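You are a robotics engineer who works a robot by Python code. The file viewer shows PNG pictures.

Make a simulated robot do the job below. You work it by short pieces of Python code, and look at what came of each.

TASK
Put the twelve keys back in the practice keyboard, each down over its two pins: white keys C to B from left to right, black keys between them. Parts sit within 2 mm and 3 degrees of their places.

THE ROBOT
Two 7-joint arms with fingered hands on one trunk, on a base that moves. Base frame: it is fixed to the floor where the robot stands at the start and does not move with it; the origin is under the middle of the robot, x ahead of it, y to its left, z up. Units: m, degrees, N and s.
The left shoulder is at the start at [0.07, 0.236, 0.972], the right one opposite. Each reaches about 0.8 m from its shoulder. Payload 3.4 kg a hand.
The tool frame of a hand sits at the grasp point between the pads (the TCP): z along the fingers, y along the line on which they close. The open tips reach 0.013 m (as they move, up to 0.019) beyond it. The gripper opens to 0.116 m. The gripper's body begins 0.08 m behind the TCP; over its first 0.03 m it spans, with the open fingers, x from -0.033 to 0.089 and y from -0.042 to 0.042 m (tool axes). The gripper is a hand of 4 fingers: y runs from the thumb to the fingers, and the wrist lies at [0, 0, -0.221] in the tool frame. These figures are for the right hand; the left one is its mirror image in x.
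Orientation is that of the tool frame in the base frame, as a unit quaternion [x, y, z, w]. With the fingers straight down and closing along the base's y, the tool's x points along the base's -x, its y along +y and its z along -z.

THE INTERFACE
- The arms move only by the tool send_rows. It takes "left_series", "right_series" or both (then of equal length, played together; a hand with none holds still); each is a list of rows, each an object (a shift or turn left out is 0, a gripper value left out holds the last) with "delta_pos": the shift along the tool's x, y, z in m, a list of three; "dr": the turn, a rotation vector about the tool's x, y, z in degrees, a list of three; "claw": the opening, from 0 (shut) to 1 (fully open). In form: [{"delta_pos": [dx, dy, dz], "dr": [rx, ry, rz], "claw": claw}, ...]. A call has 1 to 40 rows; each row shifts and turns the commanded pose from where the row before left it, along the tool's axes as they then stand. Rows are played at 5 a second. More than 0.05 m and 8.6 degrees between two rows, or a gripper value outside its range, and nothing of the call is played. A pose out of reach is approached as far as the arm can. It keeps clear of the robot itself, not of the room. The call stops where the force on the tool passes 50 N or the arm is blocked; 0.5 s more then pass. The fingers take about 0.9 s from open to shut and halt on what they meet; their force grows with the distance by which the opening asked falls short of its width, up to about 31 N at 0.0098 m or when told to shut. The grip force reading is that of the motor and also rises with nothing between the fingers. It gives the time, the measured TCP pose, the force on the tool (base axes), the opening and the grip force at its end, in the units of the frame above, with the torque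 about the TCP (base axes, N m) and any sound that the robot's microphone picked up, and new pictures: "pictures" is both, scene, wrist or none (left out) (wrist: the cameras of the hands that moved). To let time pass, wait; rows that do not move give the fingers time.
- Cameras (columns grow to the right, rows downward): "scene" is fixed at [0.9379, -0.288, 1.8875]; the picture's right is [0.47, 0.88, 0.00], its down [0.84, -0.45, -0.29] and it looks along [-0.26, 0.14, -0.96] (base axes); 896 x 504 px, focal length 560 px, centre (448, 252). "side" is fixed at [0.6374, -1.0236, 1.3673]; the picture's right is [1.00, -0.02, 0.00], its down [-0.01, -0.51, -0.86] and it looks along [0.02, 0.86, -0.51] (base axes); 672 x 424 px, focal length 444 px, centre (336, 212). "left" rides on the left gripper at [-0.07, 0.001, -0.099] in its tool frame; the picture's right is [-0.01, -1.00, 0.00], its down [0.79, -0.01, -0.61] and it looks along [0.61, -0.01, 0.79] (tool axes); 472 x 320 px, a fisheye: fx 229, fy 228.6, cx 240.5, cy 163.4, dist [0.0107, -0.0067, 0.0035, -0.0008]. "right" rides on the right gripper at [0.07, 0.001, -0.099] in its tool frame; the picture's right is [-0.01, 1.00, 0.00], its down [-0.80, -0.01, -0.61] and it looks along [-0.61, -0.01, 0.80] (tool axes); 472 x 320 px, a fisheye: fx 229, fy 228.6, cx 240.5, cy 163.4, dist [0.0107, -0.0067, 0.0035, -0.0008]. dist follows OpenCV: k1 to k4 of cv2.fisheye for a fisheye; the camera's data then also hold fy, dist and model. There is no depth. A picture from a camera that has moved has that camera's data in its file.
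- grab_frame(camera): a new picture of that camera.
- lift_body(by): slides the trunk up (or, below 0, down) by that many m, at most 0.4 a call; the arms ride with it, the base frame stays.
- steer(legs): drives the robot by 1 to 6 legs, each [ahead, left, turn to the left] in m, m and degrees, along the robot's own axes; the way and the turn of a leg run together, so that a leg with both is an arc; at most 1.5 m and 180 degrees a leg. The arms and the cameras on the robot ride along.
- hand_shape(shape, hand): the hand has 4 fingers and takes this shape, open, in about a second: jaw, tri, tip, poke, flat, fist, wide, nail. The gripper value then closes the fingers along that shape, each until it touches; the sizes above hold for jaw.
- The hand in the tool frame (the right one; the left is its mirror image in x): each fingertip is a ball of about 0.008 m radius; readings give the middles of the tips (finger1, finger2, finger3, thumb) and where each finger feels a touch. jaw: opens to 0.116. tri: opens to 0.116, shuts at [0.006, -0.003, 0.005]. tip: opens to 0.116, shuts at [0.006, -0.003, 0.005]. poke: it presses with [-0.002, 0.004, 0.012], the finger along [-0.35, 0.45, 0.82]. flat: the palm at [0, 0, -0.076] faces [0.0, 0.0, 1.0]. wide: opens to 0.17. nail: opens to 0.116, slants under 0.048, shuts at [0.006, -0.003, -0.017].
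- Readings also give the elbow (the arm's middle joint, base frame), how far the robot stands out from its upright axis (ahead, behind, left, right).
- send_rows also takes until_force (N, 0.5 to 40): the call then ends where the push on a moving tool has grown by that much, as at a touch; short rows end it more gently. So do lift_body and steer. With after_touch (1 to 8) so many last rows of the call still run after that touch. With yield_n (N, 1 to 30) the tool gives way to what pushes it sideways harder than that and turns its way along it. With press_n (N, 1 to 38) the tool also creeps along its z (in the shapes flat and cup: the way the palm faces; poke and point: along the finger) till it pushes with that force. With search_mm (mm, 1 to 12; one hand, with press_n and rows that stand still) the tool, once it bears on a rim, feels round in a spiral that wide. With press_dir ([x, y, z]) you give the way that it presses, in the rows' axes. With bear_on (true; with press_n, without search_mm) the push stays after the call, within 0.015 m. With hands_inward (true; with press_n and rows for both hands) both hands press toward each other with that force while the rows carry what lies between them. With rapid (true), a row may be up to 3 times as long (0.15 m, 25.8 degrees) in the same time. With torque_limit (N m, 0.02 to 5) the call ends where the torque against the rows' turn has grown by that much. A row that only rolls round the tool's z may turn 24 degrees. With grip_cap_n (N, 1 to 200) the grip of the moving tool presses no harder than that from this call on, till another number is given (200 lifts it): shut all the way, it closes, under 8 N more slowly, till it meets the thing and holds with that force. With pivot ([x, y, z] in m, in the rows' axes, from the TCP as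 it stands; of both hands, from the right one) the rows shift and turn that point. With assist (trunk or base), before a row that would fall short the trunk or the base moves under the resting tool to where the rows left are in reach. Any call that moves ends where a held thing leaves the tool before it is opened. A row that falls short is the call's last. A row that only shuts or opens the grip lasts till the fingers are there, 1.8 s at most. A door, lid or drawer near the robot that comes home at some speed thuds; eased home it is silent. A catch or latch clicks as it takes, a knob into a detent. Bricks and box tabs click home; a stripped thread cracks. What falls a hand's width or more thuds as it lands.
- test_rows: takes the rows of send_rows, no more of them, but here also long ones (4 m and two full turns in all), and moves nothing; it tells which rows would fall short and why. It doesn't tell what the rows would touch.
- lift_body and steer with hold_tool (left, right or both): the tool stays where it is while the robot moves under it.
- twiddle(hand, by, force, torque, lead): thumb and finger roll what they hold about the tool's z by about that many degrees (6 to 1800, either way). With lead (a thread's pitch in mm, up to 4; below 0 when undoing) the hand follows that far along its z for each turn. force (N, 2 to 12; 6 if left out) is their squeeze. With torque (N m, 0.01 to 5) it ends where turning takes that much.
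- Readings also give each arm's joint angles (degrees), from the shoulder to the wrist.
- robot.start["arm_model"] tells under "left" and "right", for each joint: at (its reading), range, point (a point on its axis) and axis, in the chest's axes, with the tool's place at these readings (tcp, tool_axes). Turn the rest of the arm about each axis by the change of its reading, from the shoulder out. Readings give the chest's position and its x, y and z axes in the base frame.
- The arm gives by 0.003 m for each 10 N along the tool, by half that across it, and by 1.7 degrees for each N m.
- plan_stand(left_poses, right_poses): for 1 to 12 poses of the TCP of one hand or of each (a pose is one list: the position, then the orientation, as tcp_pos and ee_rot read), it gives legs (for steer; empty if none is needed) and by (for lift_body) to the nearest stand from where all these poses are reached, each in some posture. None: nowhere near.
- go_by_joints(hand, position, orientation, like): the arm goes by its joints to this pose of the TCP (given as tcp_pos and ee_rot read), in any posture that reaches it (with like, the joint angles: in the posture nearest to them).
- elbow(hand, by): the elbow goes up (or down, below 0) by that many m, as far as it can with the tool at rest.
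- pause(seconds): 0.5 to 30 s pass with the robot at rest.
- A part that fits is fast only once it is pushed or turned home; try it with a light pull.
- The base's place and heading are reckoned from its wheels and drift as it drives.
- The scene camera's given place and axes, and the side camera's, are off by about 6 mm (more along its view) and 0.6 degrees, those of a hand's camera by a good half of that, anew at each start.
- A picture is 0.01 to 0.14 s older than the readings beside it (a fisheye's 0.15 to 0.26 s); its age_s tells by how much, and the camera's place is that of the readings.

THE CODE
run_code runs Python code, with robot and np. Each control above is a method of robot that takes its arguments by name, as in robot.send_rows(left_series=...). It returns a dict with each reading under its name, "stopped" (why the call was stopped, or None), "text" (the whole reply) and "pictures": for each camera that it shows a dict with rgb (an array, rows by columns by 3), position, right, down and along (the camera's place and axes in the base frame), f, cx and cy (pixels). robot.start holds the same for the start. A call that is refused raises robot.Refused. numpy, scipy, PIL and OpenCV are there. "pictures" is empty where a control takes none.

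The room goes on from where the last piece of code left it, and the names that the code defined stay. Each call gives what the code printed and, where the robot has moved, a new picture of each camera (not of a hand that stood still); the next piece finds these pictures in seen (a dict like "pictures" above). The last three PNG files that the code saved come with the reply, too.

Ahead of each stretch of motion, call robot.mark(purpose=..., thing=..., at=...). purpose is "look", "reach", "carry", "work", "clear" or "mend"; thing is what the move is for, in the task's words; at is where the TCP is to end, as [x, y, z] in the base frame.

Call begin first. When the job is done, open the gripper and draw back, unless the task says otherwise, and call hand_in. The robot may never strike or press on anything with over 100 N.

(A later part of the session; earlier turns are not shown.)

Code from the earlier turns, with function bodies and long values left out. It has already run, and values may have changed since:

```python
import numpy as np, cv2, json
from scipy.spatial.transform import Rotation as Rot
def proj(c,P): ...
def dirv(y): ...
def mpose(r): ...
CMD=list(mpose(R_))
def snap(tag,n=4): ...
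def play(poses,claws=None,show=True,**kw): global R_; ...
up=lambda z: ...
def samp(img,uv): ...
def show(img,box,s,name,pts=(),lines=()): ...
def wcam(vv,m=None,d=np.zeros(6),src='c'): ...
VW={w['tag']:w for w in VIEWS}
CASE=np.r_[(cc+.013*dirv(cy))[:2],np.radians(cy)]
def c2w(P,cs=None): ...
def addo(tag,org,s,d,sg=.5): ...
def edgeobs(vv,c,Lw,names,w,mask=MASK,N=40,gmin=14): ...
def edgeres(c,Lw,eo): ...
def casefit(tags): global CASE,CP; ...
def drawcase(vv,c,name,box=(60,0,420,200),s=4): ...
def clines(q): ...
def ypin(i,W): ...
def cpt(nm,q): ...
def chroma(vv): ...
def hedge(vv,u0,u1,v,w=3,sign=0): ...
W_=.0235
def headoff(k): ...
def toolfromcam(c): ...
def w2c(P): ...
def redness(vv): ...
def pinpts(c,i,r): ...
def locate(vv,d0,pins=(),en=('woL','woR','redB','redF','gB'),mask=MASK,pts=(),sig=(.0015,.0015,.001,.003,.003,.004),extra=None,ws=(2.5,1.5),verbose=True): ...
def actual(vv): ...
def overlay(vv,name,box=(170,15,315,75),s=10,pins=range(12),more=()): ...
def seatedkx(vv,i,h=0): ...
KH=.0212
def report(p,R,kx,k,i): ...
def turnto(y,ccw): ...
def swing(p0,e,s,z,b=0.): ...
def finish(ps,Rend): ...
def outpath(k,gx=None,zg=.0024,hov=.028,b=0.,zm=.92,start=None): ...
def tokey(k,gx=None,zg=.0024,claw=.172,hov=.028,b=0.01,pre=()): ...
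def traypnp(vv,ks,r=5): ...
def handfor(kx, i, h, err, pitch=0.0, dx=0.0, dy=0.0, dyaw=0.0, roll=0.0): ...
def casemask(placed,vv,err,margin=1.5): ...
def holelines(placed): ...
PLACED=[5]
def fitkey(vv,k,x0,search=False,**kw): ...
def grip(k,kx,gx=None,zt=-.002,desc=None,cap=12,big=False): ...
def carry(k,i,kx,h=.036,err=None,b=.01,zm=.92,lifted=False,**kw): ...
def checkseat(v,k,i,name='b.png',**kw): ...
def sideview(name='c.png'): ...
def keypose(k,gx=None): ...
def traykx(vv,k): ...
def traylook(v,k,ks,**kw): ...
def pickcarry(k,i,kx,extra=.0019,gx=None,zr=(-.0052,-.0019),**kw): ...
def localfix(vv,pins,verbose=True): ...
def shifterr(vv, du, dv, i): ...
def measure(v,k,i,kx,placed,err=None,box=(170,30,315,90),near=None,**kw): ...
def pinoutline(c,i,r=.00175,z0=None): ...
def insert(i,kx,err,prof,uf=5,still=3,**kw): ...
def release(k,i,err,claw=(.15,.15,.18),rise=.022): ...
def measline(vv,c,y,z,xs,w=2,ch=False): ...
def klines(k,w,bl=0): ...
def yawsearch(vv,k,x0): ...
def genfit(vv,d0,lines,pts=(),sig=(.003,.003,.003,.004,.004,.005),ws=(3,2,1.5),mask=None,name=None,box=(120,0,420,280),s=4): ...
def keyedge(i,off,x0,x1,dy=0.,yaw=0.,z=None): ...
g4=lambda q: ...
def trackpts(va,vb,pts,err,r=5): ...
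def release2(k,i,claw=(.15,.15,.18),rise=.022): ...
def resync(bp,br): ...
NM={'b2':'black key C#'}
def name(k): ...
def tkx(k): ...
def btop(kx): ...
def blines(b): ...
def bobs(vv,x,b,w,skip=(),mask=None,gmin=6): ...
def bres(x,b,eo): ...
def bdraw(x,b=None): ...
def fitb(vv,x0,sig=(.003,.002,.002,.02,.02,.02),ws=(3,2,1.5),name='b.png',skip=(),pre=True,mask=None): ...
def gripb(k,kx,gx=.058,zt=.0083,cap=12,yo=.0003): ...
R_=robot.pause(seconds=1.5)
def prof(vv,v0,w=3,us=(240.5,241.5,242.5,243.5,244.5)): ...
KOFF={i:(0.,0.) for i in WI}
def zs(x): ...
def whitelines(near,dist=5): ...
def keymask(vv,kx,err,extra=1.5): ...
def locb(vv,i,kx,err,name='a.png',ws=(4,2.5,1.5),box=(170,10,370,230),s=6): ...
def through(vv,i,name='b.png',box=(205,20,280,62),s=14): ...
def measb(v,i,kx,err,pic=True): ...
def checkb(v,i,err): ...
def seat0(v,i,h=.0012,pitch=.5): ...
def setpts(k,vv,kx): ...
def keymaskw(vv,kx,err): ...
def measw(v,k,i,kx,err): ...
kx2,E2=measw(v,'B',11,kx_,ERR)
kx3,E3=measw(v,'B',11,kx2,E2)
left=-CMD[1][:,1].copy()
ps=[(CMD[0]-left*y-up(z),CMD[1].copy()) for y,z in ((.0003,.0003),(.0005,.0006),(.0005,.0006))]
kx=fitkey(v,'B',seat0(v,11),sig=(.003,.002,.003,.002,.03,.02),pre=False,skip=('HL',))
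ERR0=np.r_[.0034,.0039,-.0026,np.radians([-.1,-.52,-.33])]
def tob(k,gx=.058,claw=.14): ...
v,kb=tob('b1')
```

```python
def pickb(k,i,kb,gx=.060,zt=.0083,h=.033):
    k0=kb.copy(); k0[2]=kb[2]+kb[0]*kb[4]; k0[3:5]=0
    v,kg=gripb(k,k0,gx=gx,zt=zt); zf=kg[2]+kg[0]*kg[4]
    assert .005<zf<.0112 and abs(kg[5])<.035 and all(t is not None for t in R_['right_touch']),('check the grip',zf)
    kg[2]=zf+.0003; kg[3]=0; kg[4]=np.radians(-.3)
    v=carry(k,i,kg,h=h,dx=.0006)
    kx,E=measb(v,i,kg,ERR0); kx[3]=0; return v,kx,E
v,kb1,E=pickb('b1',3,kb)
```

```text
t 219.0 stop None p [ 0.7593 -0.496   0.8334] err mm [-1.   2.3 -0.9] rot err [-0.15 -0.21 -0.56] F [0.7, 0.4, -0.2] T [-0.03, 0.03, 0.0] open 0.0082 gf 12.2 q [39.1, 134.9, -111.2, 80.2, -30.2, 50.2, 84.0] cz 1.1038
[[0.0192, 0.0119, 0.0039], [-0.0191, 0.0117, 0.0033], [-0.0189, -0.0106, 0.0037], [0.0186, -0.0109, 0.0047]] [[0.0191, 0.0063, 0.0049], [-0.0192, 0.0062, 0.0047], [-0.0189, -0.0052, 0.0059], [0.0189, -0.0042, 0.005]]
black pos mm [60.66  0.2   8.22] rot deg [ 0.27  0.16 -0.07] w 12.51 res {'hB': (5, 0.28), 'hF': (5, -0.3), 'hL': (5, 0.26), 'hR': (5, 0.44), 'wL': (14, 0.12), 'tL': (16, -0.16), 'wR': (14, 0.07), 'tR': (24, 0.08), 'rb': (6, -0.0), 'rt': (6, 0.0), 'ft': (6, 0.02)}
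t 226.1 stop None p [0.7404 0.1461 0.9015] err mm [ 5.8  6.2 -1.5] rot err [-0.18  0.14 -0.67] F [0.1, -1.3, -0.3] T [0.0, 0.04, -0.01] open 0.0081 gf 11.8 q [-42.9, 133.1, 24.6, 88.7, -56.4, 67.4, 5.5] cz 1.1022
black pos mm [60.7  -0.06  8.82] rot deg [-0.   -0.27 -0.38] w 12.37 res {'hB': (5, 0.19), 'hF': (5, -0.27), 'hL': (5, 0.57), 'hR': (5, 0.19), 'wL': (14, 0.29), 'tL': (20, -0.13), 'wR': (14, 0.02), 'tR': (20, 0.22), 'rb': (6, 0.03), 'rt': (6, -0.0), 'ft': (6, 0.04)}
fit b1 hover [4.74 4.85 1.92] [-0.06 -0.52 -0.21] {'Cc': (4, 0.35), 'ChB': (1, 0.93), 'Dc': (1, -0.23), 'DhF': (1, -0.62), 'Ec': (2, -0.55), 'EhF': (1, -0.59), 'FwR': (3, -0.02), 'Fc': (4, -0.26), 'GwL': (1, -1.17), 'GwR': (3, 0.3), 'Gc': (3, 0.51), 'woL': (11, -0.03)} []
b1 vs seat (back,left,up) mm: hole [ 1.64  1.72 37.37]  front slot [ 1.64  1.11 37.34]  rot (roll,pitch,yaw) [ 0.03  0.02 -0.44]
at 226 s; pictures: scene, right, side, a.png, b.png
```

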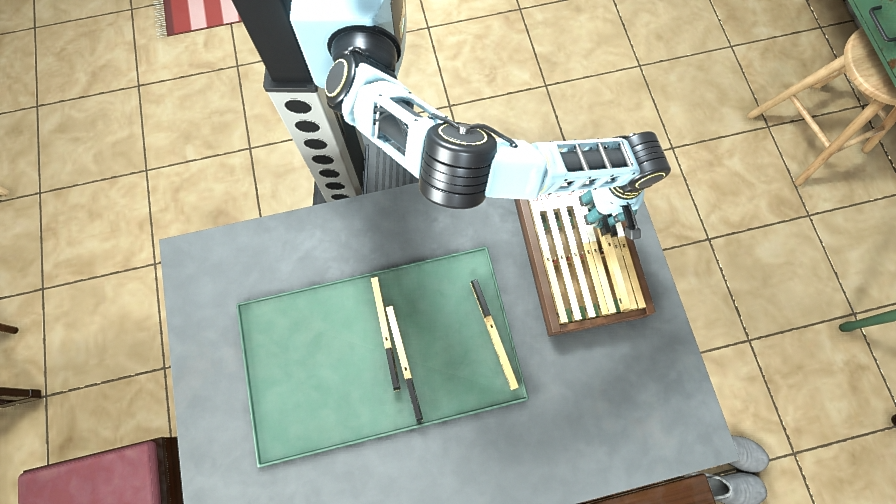

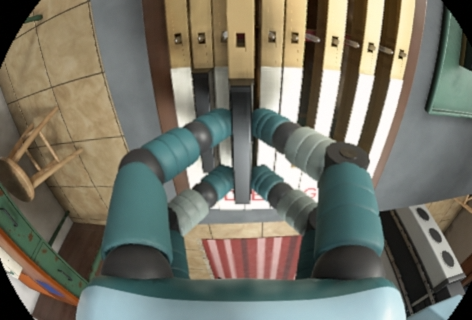

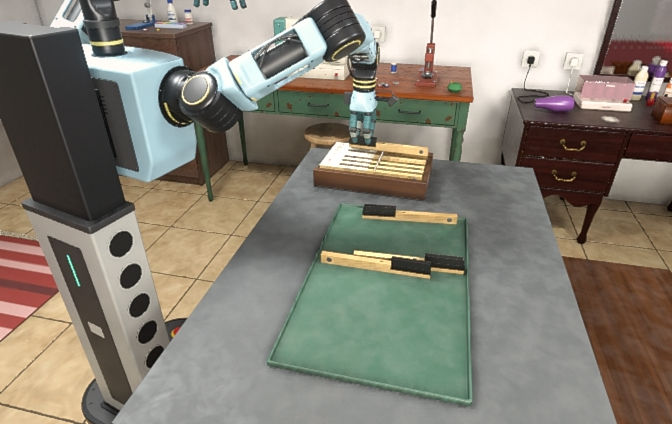

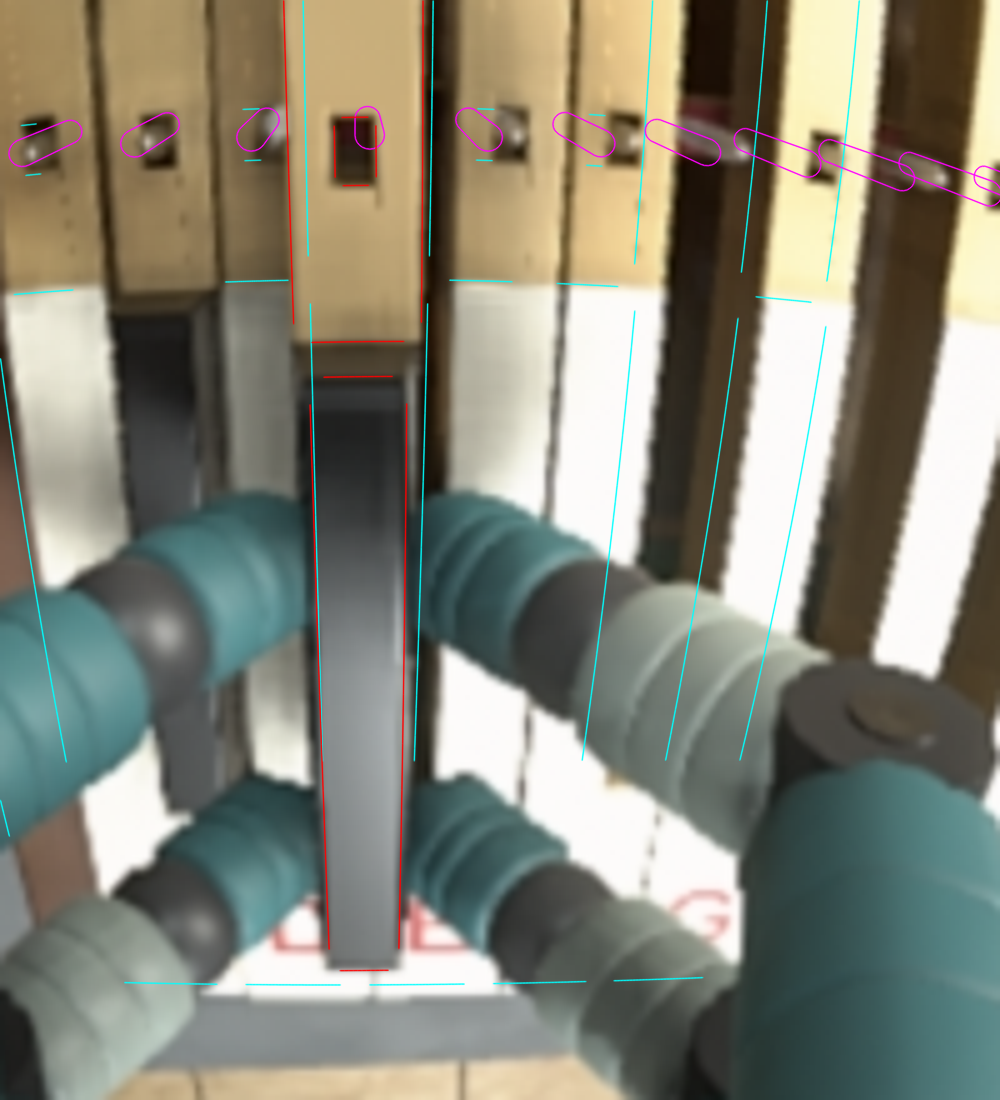

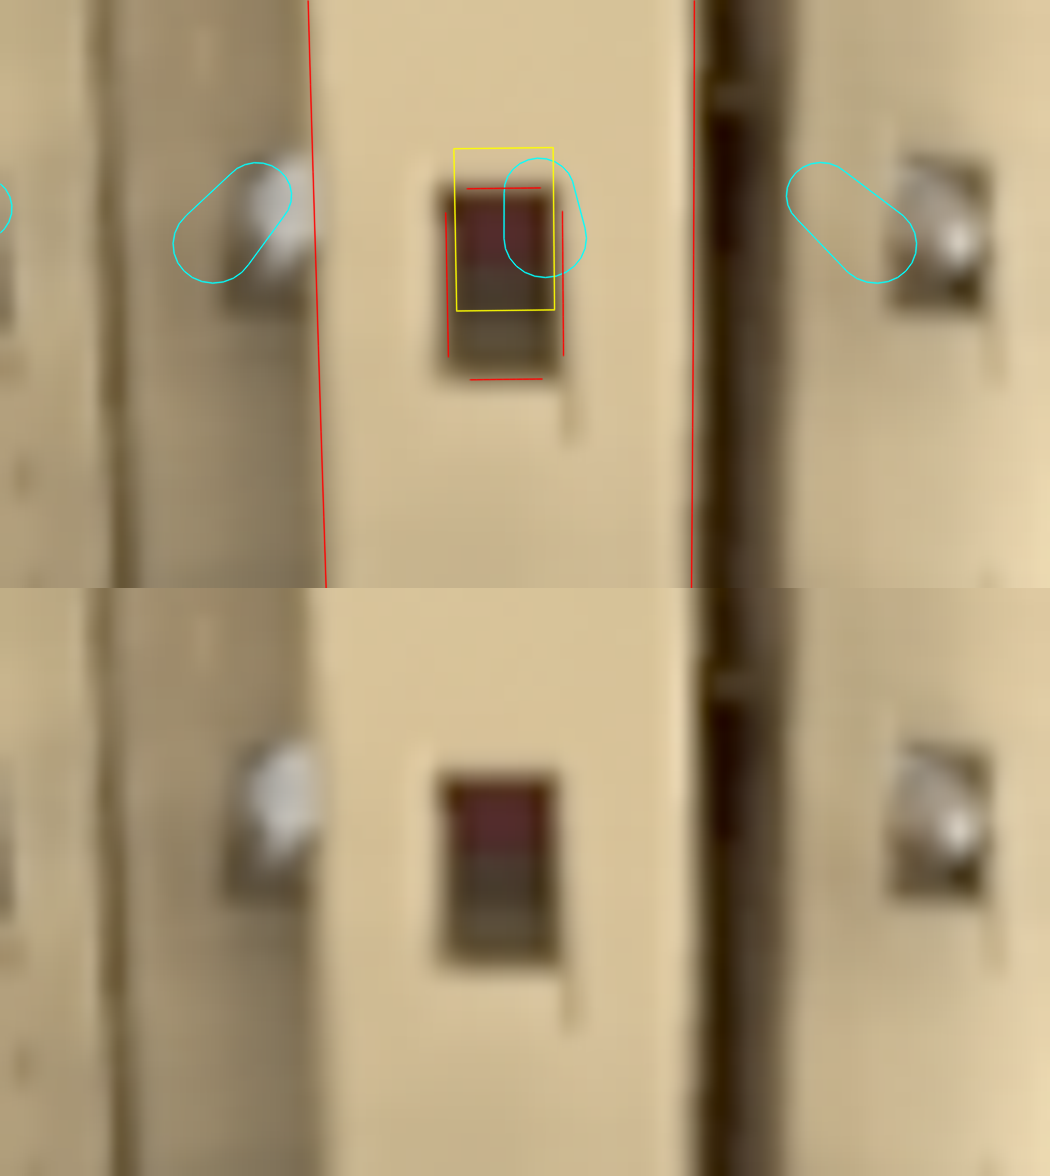

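```python
def coarse(vv,i,kx,err):
    L=whitelines(i); Lw={k:c2w(np.array(l[:2],float)) for k,l in L.items()}; m=keymask(vv,kx,err); g=vv['f32'].mean(2)
    lft=dirv(np.degrees(CASE[2])+90); bk=dirv(np.degrees(CASE[2])); e=err.copy()
    for ax,sel in ((lft,lambda k:k[1] in 'wt'),(bk,lambda k:k[1] in 'ch')):
        best=None
        for d in np.arange(-.006,.0061,.0004):
            e2=e.copy(); e2[:3]+=ax*d; c=wcam(vv,None,e2); sc=[]
            for k,(a,b) in Lw.items():
                if k[0]=='w' or not sel(k): continue
                P=np.linspace(a,b,8); uv=proj(c,P); ok=(uv[:,0]>3)&(uv[:,0]<468)&(uv[:,1]>3); ok[ok]=m[uv[ok,1].astype(int),uv[ok,0].astype(int)]>0
                inw={'L':-lft,'R':lft,'c':-bk,'B':bk,'F':-bk}[k[-1]]*.0008
                if ok.any(): sc+=list(samp(g,proj(c,P[ok]+inw))-samp(g,proj(c,P[ok]-inw)))
            s=np.mean(np.clip(sc,-60,60))
            if best is None or s>best[0]: best=(s,e2,d)
        e=best[1]; print('coarse',round(best[2]*1e3,1),round(best[0],1))
    return e
def measb(v,i,kx,err,pic=True,search=True):
    kx=fitb(v,kx,pre=False,sig=(.003,.002,.001,.003,.005,.02),name=None)
    if search: err=coarse(v,i,kx,err)
    err=locb(v,i,kx,err,name='a.png' if pic else None,ws=(3,2,1.5),s=5,box=(145,10,345,230)); report(*actual(v),kx,'b1',i); through(v,i); kx=kx.copy(); kx[3]=0; return kx,err
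kb1,E=measb(v,3,kb1,ERR0)
```

```text
black pos mm [60.7  -0.06  8.82] rot deg [-0.   -0.26 -0.38] w 12.37 res {'hB': (5, 0.19), 'hF': (5, -0.29), 'hL': (5, 0.57), 'hR': (5, 0.17), 'wL': (14, 0.29), 'tL': (20, -0.13), 'wR': (14, 0.02), 'tR': (20, 0.24), 'rb': (6, 0.04), 'rt': (6, -0.0), 'ft': (6, 0.03)}
coarse 4.0 59.4
coarse 0.0 50.0
fit b1 hover [ 4.87  8.46 -2.3 ] [-1.2  -0.41 -0.18] {'CwL': (10, 0.12), 'CtL': (6, 0.21), 'Cc': (4, 0.74), 'ChB': (2, 0.34), 'ChF': (1, 0.14), 'Dc': (1, 0.04), 'Ec': (4, -0.56), 'EhB': (2, 0.09), 'EhF': (2, -0.81), 'FwR': (10, 0.72), 'FtR': (7, 0.51), 'Fc': (4, -0.14), 'FhB': (2, -0.06), 'FhF': (2, -0.36), 'GwL': (10, -0.84), 'GtL': (7, -0.37), 'GwR': (11, -0.03), 'GtR': (8, 0.09), 'Gc': (4, 0.31), 'woL': (15, 0.24)} []
b1 vs seat (back,left,up) mm: hole [ 0.79  4.64 33.41]  front slot [ 0.79  4.   33.04]  rot (roll,pitch,yaw) [-1.08  0.27 -0.46]
at 226 s; pictures: a.png, b.png
```

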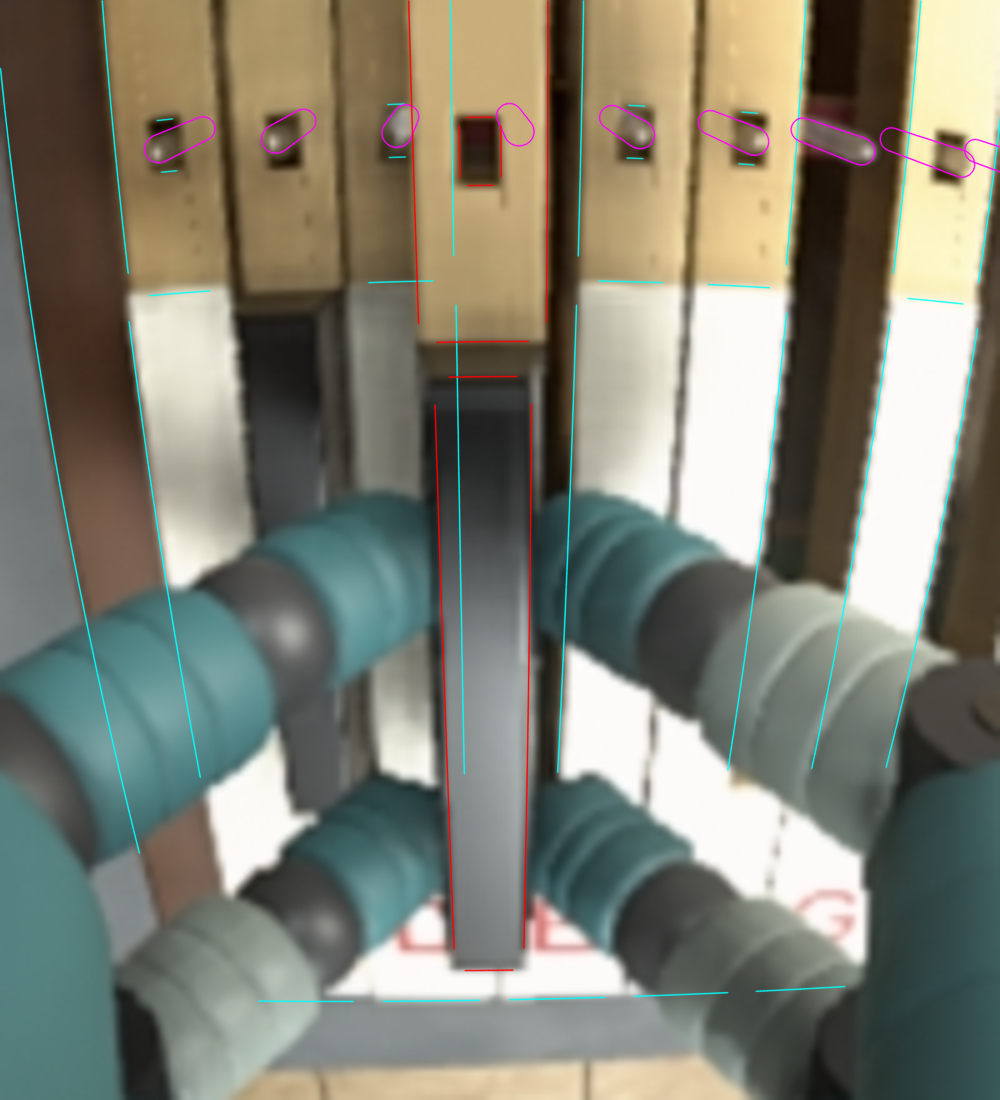

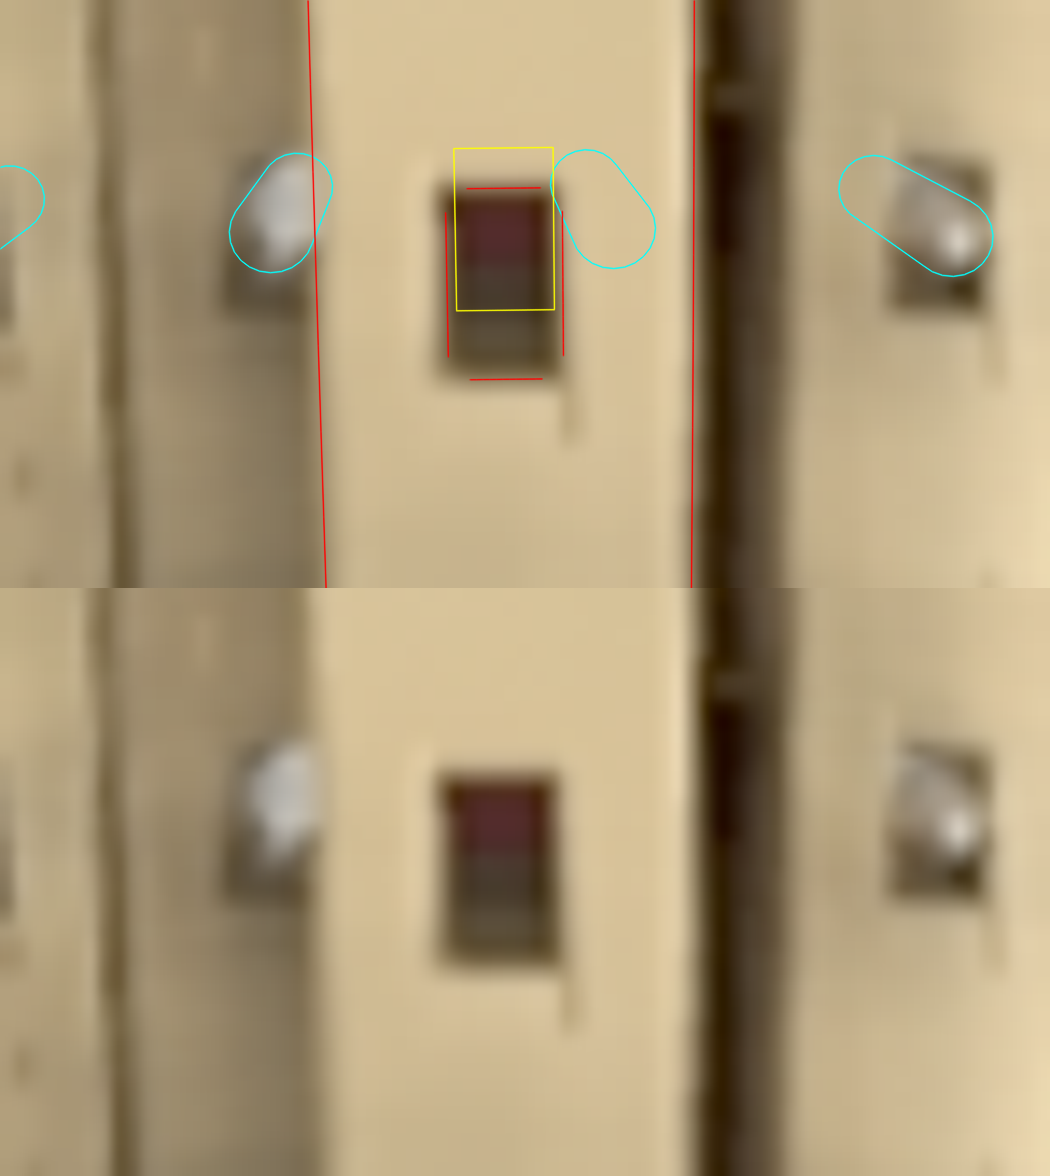

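```python
def rotread():
    p,R=mpose(R_); return Rot.from_matrix(R@CMD[1].T).as_rotvec()
def locb(vv,i,kx,err,name='a.png',ws=(4,2.5,1.5),box=(170,10,370,230),s=6):
    err=err.copy(); r=Rot.from_matrix(vv['tR']@vv['cR'].T).as_rotvec(); err[3]=r[0]-np.radians(.1)
    return genfit(vv,err,whitelines(i),mask=keymask(vv,kx,err),name=name,box=box,s=s,ws=ws,sig=(.004,.004,.003,.0012,.003,.01))
kb1,E=measb(v,3,kb1,E,search=False,pic=False)
a=w2c(actual(v)[0]+actual(v)[1]@(kb1[:3]+[0,0,KH])); dy0=a[1]-ypin(3,W_)
ps=[handfor(kb1,3,h,E,pitch=.3,dyaw=yw,dx=.0007,dy=dy) for h,yw,dy in [(.0328,-.3,dy0*.7),(.0318,-.15,dy0*.28),(.0303,-.05,.0003),(.029,0,.0002),(.0286,0,.0002)]]
play(ps+[ps[-1]]*4,until_force=5); print(R_.get('right_mean force'))
v=snap('b1 near',8); VW[v['tag']]=v; kb2,E2=measb(v,3,kb1,E)
```

```text
black pos mm [60.71 -0.07  8.8 ] rot deg [ 0.   -0.25 -0.39] w 12.36 res {'hB': (5, 0.19), 'hF': (5, -0.29), 'hL': (5, 0.56), 'hR': (5, 0.18), 'wL': (14, 0.29), 'tL': (20, -0.13), 'wR': (14, 0.02), 'tR': (20, 0.24), 'rb': (6, 0.04), 'rt': (6, -0.0), 'ft': (6, 0.03)}
fit b1 hover [ 4.76  7.6  -2.01] [-0.34 -0.39 -0.21] {'CwL': (10, 0.35), 'CtL': (6, 0.3), 'Cc': (4, 0.53), 'ChB': (2, 0.23), 'ChF': (1, 0.03), 'Dc': (1, -0.17), 'Ec': (3, -0.67), 'EhB': (2, 0.08), 'EhF': (2, -0.82), 'FwR': (10, 0.96), 'FtR': (7, 0.82), 'Fc': (4, -0.07), 'FhB': (2, -0.02), 'FhF': (2, -0.37), 'GwL': (10, -0.82), 'GtL': (7, -0.23), 'GwR': (11, -0.22), 'GtR': (8, 0.04), 'Gc': (4, 0.45), 'woL': (14, 0.62)} []
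b1 vs seat (back,left,up) mm: hole [ 0.8   4.18 33.41]  front slot [ 0.81  3.57 33.41]  rot (roll,pitch,yaw) [-0.27  0.   -0.44]
t 228.1 stop None p [0.7384 0.1406 0.8981] err mm [5.1 4.1 0.3] rot err [-0.08  0.   -0.57] F [-0.7, 0.1, -0.8] T [-0.02, 0.05, -0.01] open 0.0081 gf 11.9 q [-41.9, 132.2, 23.4, 90.7, -57.6, 66.1, 6.9] cz 1.1022
[-0.22, 0.12, -0.57]
black pos mm [60.72  0.02  8.75] rot deg [ 0.03 -0.32 -0.2 ] w 12.34 res {'hB': (5, 0.2), 'hF': (5, -0.26), 'hL': (5, 0.26), 'hR': (5, -0.16), 'wL': (14, 0.08), 'tL': (22, -0.1), 'wR': (14, -0.17), 'tR': (18, 0.16), 'rb': (6, 0.07), 'rt': (6, -0.01), 'ft': (6, -0.08)}
coarse -2.0 58.7
coarse 0.8 48.2
fit b1 near [ 4.76  5.34 -1.81] [-0.26 -0.35 -0.37] {'CwL': (11, 0.32), 'CtL': (6, 0.45), 'Cc': (4, 0.4), 'ChB': (2, 0.65), 'ChF': (2, 0.15), 'Dc': (4, -0.22), 'DhB': (2, -0.16), 'DhF': (2, -1.21), 'Ec': (1, -0.28), 'FwR': (10, 1.18), 'FtR': (8, 0.49), 'Fc': (4, -0.16), 'FhB': (2, -0.09), 'FhF': (2, -0.34), 'GwL': (10, -0.74), 'GtL': (6, -0.23), 'GwR': (11, -0.17), 'GtR': (7, -0.11), 'Gc': (4, 0.45), 'woL': (14, 0.78)} []
b1 vs seat (back,left,up) mm: hole [ 1.4  -2.15 28.78]  front slot [ 1.4  -1.67 28.56]  rot (roll,pitch,yaw) [0.1  0.16 0.34]
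at 228 s; pictures: scene, right, side, a.png, b.png
```

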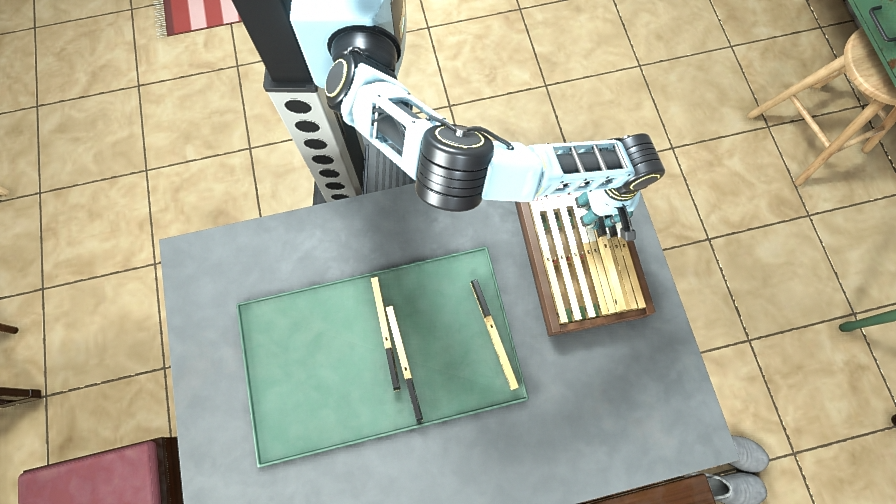

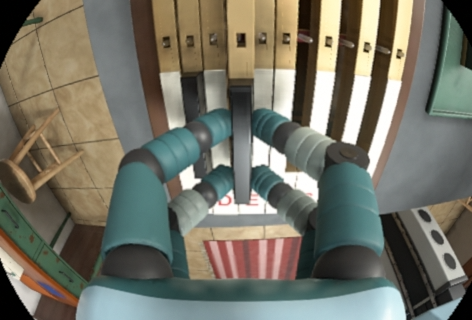

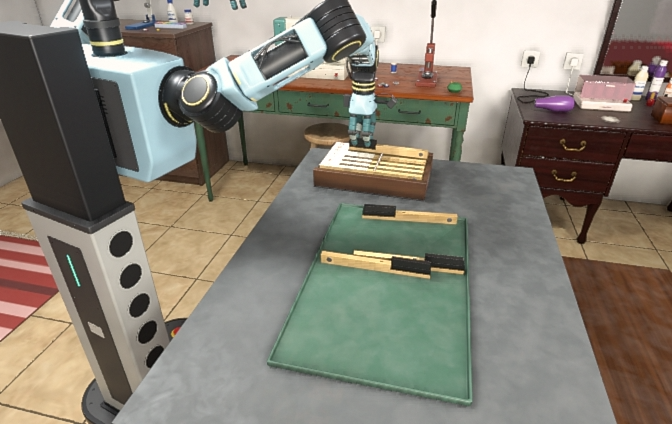

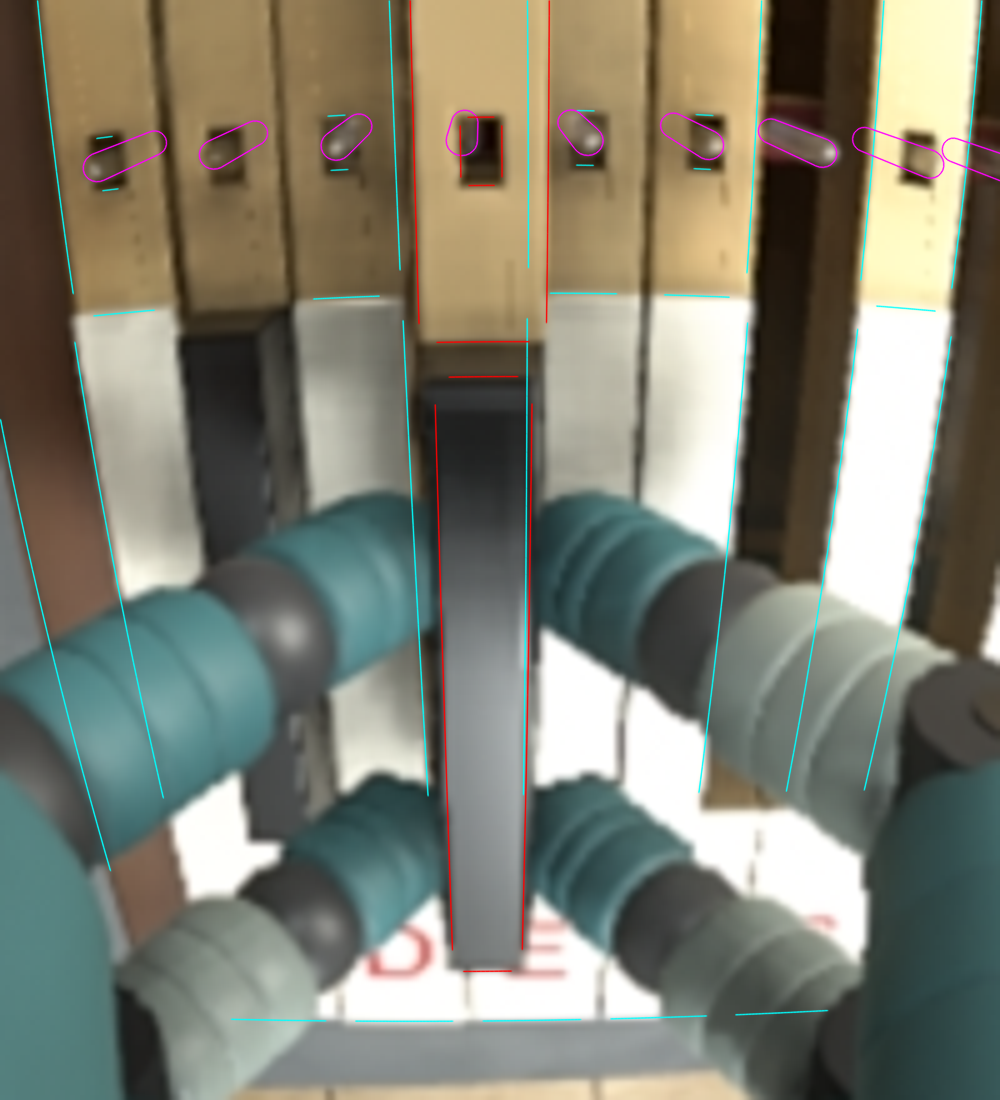

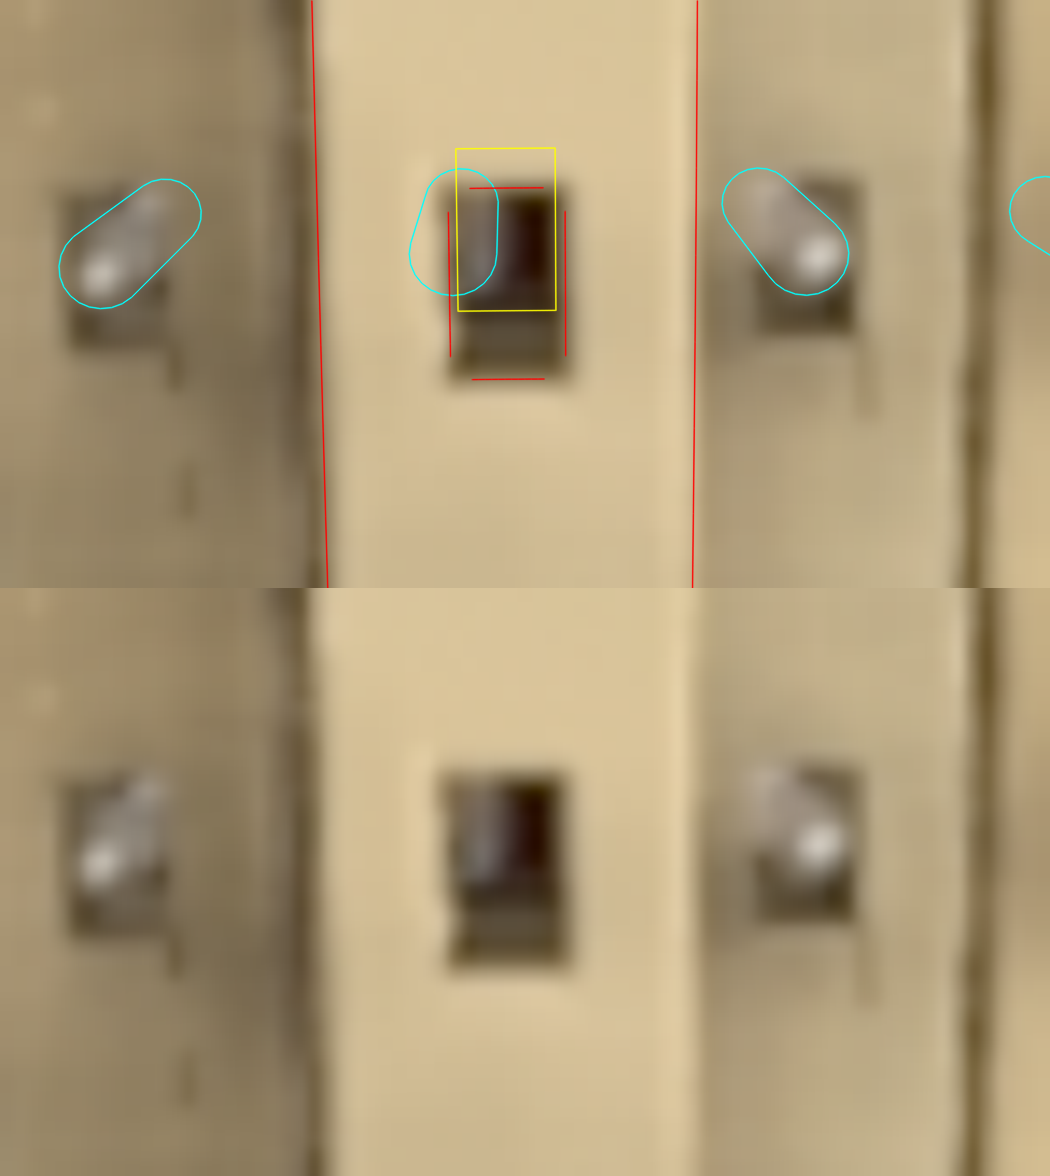

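```python
ps=[handfor(kb2,3,h,E2,pitch=.2,dyaw=yw,dx=dx,dy=dy,roll=.05) for h,yw,dx,dy in [(.0287,.25,.0012,-.0016),(.0286,.15,.001,-.0009),(.0285,.1,.0009,-.0005)]]
play(ps+[ps[-1]]*4,until_force=5); print(R_.get('right_mean force'))
v=snap('b1 near2',8); VW[v['tag']]=v; kb3,E3=measb(v,3,kb2,E2,pic=False)
```

```text
t 229.7 stop None p [0.7405 0.1414 0.8962] err mm [ 7.2  3.4 -1.3] rot err [-0.05  0.04 -0.81] F [-1.0, -0.3, -1.0] T [0.02, 0.08, 0.01] open 0.0081 gf 12.3 q [-42.3, 132.4, 23.6, 90.4, -57.4, 66.1, 6.7] cz 1.1022
[-0.05, -0.07, -0.66]
black pos mm [60.73  0.06  8.74] rot deg [ 0.02 -0.3  -0.18] w 12.21 res {'hB': (5, 0.28), 'hF': (5, -0.3), 'hL': (5, 0.25), 'hR': (5, -0.23), 'wL': (14, 0.09), 'tL': (20, -0.13), 'wR': (14, -0.19), 'tR': (21, 0.11), 'rb': (6, 0.05), 'rt': (6, -0.03), 'ft': (6, -0.03)}
coarse -0.4 58.0
coarse 0.8 47.5
fit b1 near2 [ 5.29  5.1  -1.76] [-0.22 -0.32 -0.61] {'CwL': (11, 0.32), 'CtL': (6, 0.36), 'Cc': (4, 0.56), 'ChB': (2, 0.61), 'ChF': (2, 0.21), 'Dc': (3, -0.05), 'DhB': (2, -1.09), 'DhF': (1, -0.94), 'Ec': (2, -0.65), 'EhB': (1, -0.44), 'EhF': (1, -0.95), 'FwR': (10, 1.08), 'FtR': (7, 0.74), 'Fc': (4, -0.08), 'FhB': (2, 0.1), 'FhF': (2, -0.25), 'GwL': (10, -0.76), 'GtL': (6, -0.27), 'GwR': (11, -0.17), 'GtR': (7, -0.1), 'Gc': (4, 0.44), 'woL': (14, 0.75)} []
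b1 vs seat (back,left,up) mm: hole [ 1.52 -0.84 28.51]  front slot [ 1.52 -0.33 28.25]  rot (roll,pitch,yaw) [0.09 0.19 0.37]
at 230 s; pictures: scene, side, b.png
```

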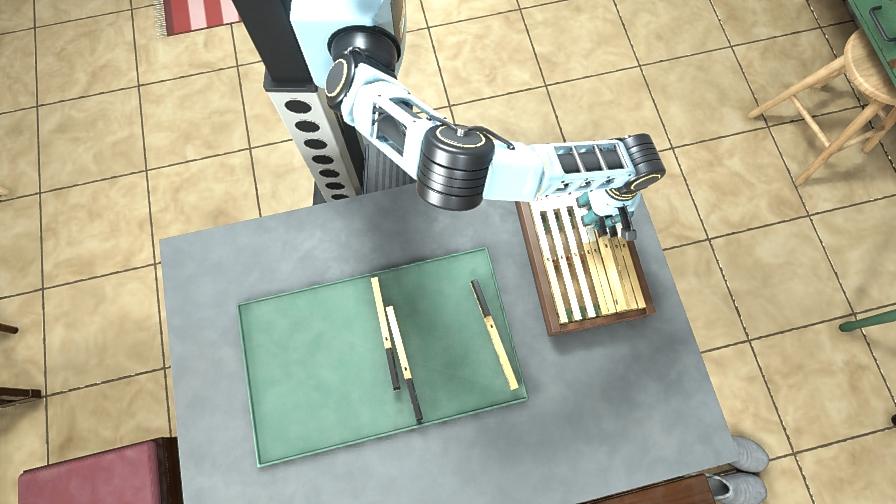

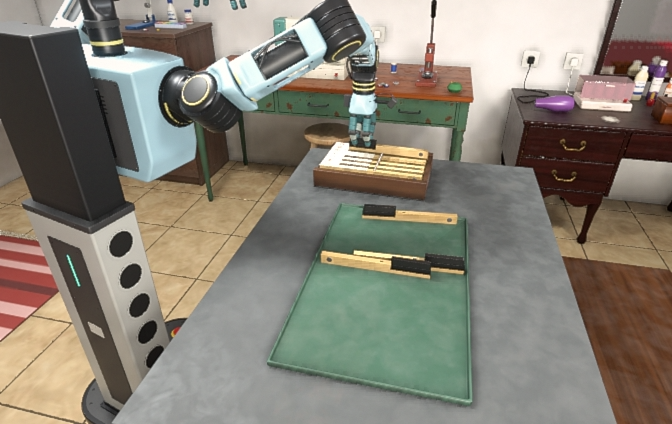

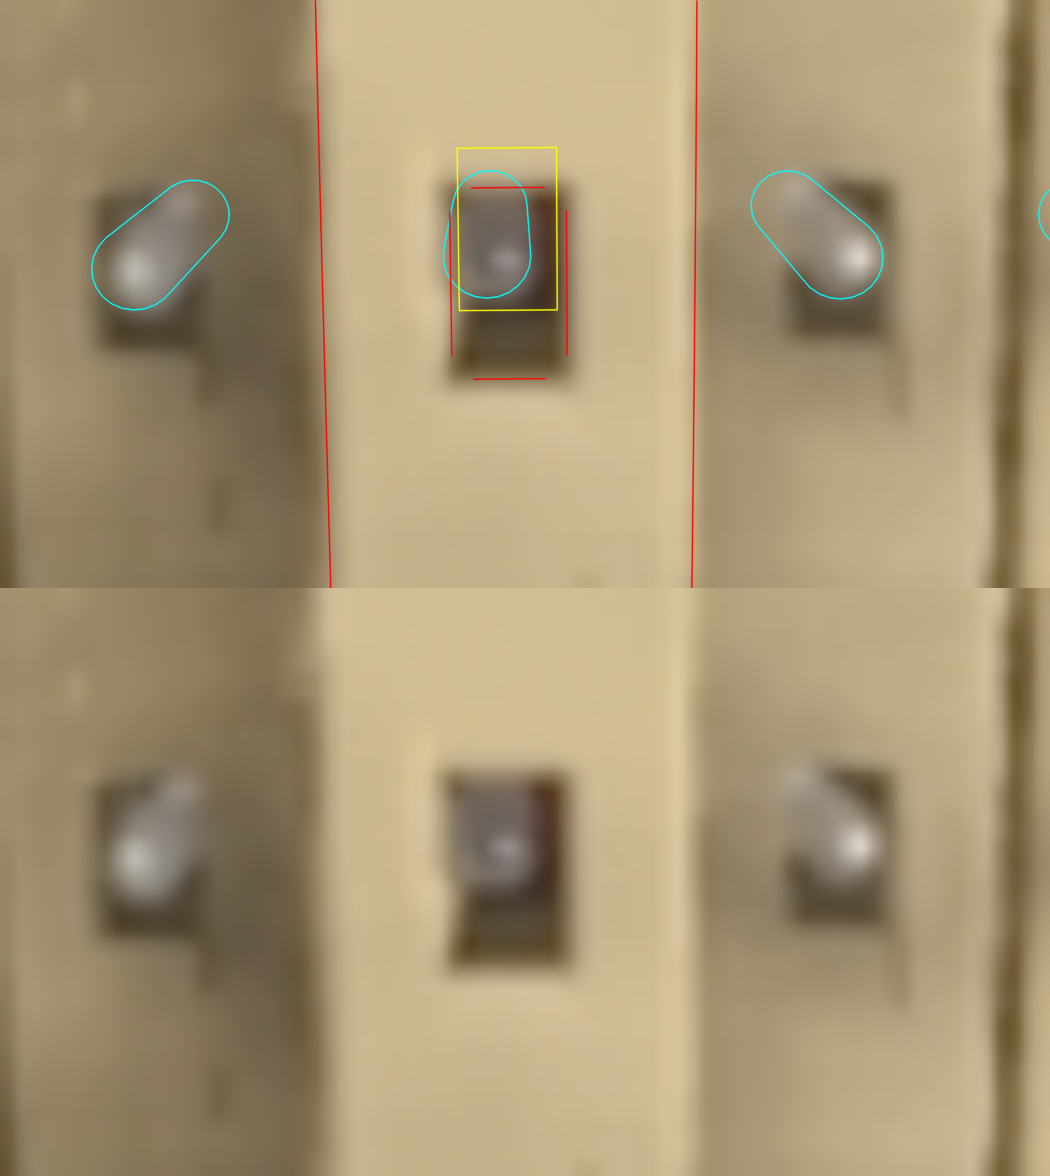

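```python
ps=[handfor(kb3,3,h,E3,pitch=pt,dyaw=.15,dx=.0008,dy=dy,roll=.05) for h,pt,dy in [(.028,.2,-.0004),(.0267,.2,-.0003),(.0247,.2,-.0003),(.022,.3,-.0004),(.0195,.4,-.0005),(.016,.6,-.0005),(.012,.8,-.0006),(.0095,.9,-.0006),(.0078,.9,-.0006),(.0071,.9,-.0006)]]
play(ps+[ps[-1]]*4,until_force=5); print(R_.get('right_mean force'),R_.get('right_touch'))
v=snap('b1 in',8); VW[v['tag']]=v; kb4,E4=measb(v,3,kb3,E3)
```

```text
t 232.7 stop None p [0.7382 0.1411 0.8752] err mm [ 5.8  2.8 -0.1] rot err [-0.15 -0.05 -0.69] F [0.1, 0.0, -0.4] T [-0.02, 0.05, 0.02] open 0.0081 gf 11.6 q [-44.6, 133.1, 22.9, 91.1, -58.8, 62.9, 7.6] cz 1.1022
[0.08, 0.06, -0.41] [[0.0193, 0.0063, 0.0056], [-0.0193, 0.0059, 0.005], [-0.0184, -0.0053, 0.0047], [0.0194, -0.0046, 0.0048]]
black pos mm [60.75 -0.1   8.75] rot deg [ 0.06 -0.29 -0.42] w 12.37 res {'hB': (5, 0.28), 'hF': (5, -0.36), 'hL': (5, 0.62), 'hR': (5, -0.05), 'wL': (14, 0.13), 'tL': (19, -0.14), 'wR': (14, -0.05), 'tR': (23, 0.17), 'rb': (6, 0.01), 'rt': (6, 0.01), 'ft': (6, 0.05)}
coarse 0.0 56.1
coarse -0.4 46.8
fit b1 in [ 5.15  4.78 -0.88] [-0.43 -0.34 -0.33] {'CwL': (10, 0.45), 'CtL': (6, 0.29), 'Cc': (4, 1.12), 'ChB': (2, 1.1), 'ChF': (2, 0.7), 'Dc': (4, -0.23), 'DhB': (2, -0.95), 'DhF': (2, -0.7), 'Ec': (3, -0.64), 'EhB': (2, 0.1), 'EhF': (2, -0.8), 'FwR': (9, 1.21), 'FtR': (7, 0.92), 'Fc': (4, 0.42), 'FhB': (2, 0.2), 'FhF': (2, -0.35), 'GwL': (10, -0.81), 'GtL': (6, -0.09), 'GwR': (11, -0.27), 'GtR': (6, -0.11), 'Gc': (4, -0.13), 'woL': (13, 0.97)} []
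b1 vs seat (back,left,up) mm: hole [ 1.01 -0.54  8.04]  front slot [ 1.03 -1.06  6.65]  rot (roll,pitch,yaw) [-0.08  1.   -0.37]
at 233 s; pictures: scene, right, side, a.png, b.png
```

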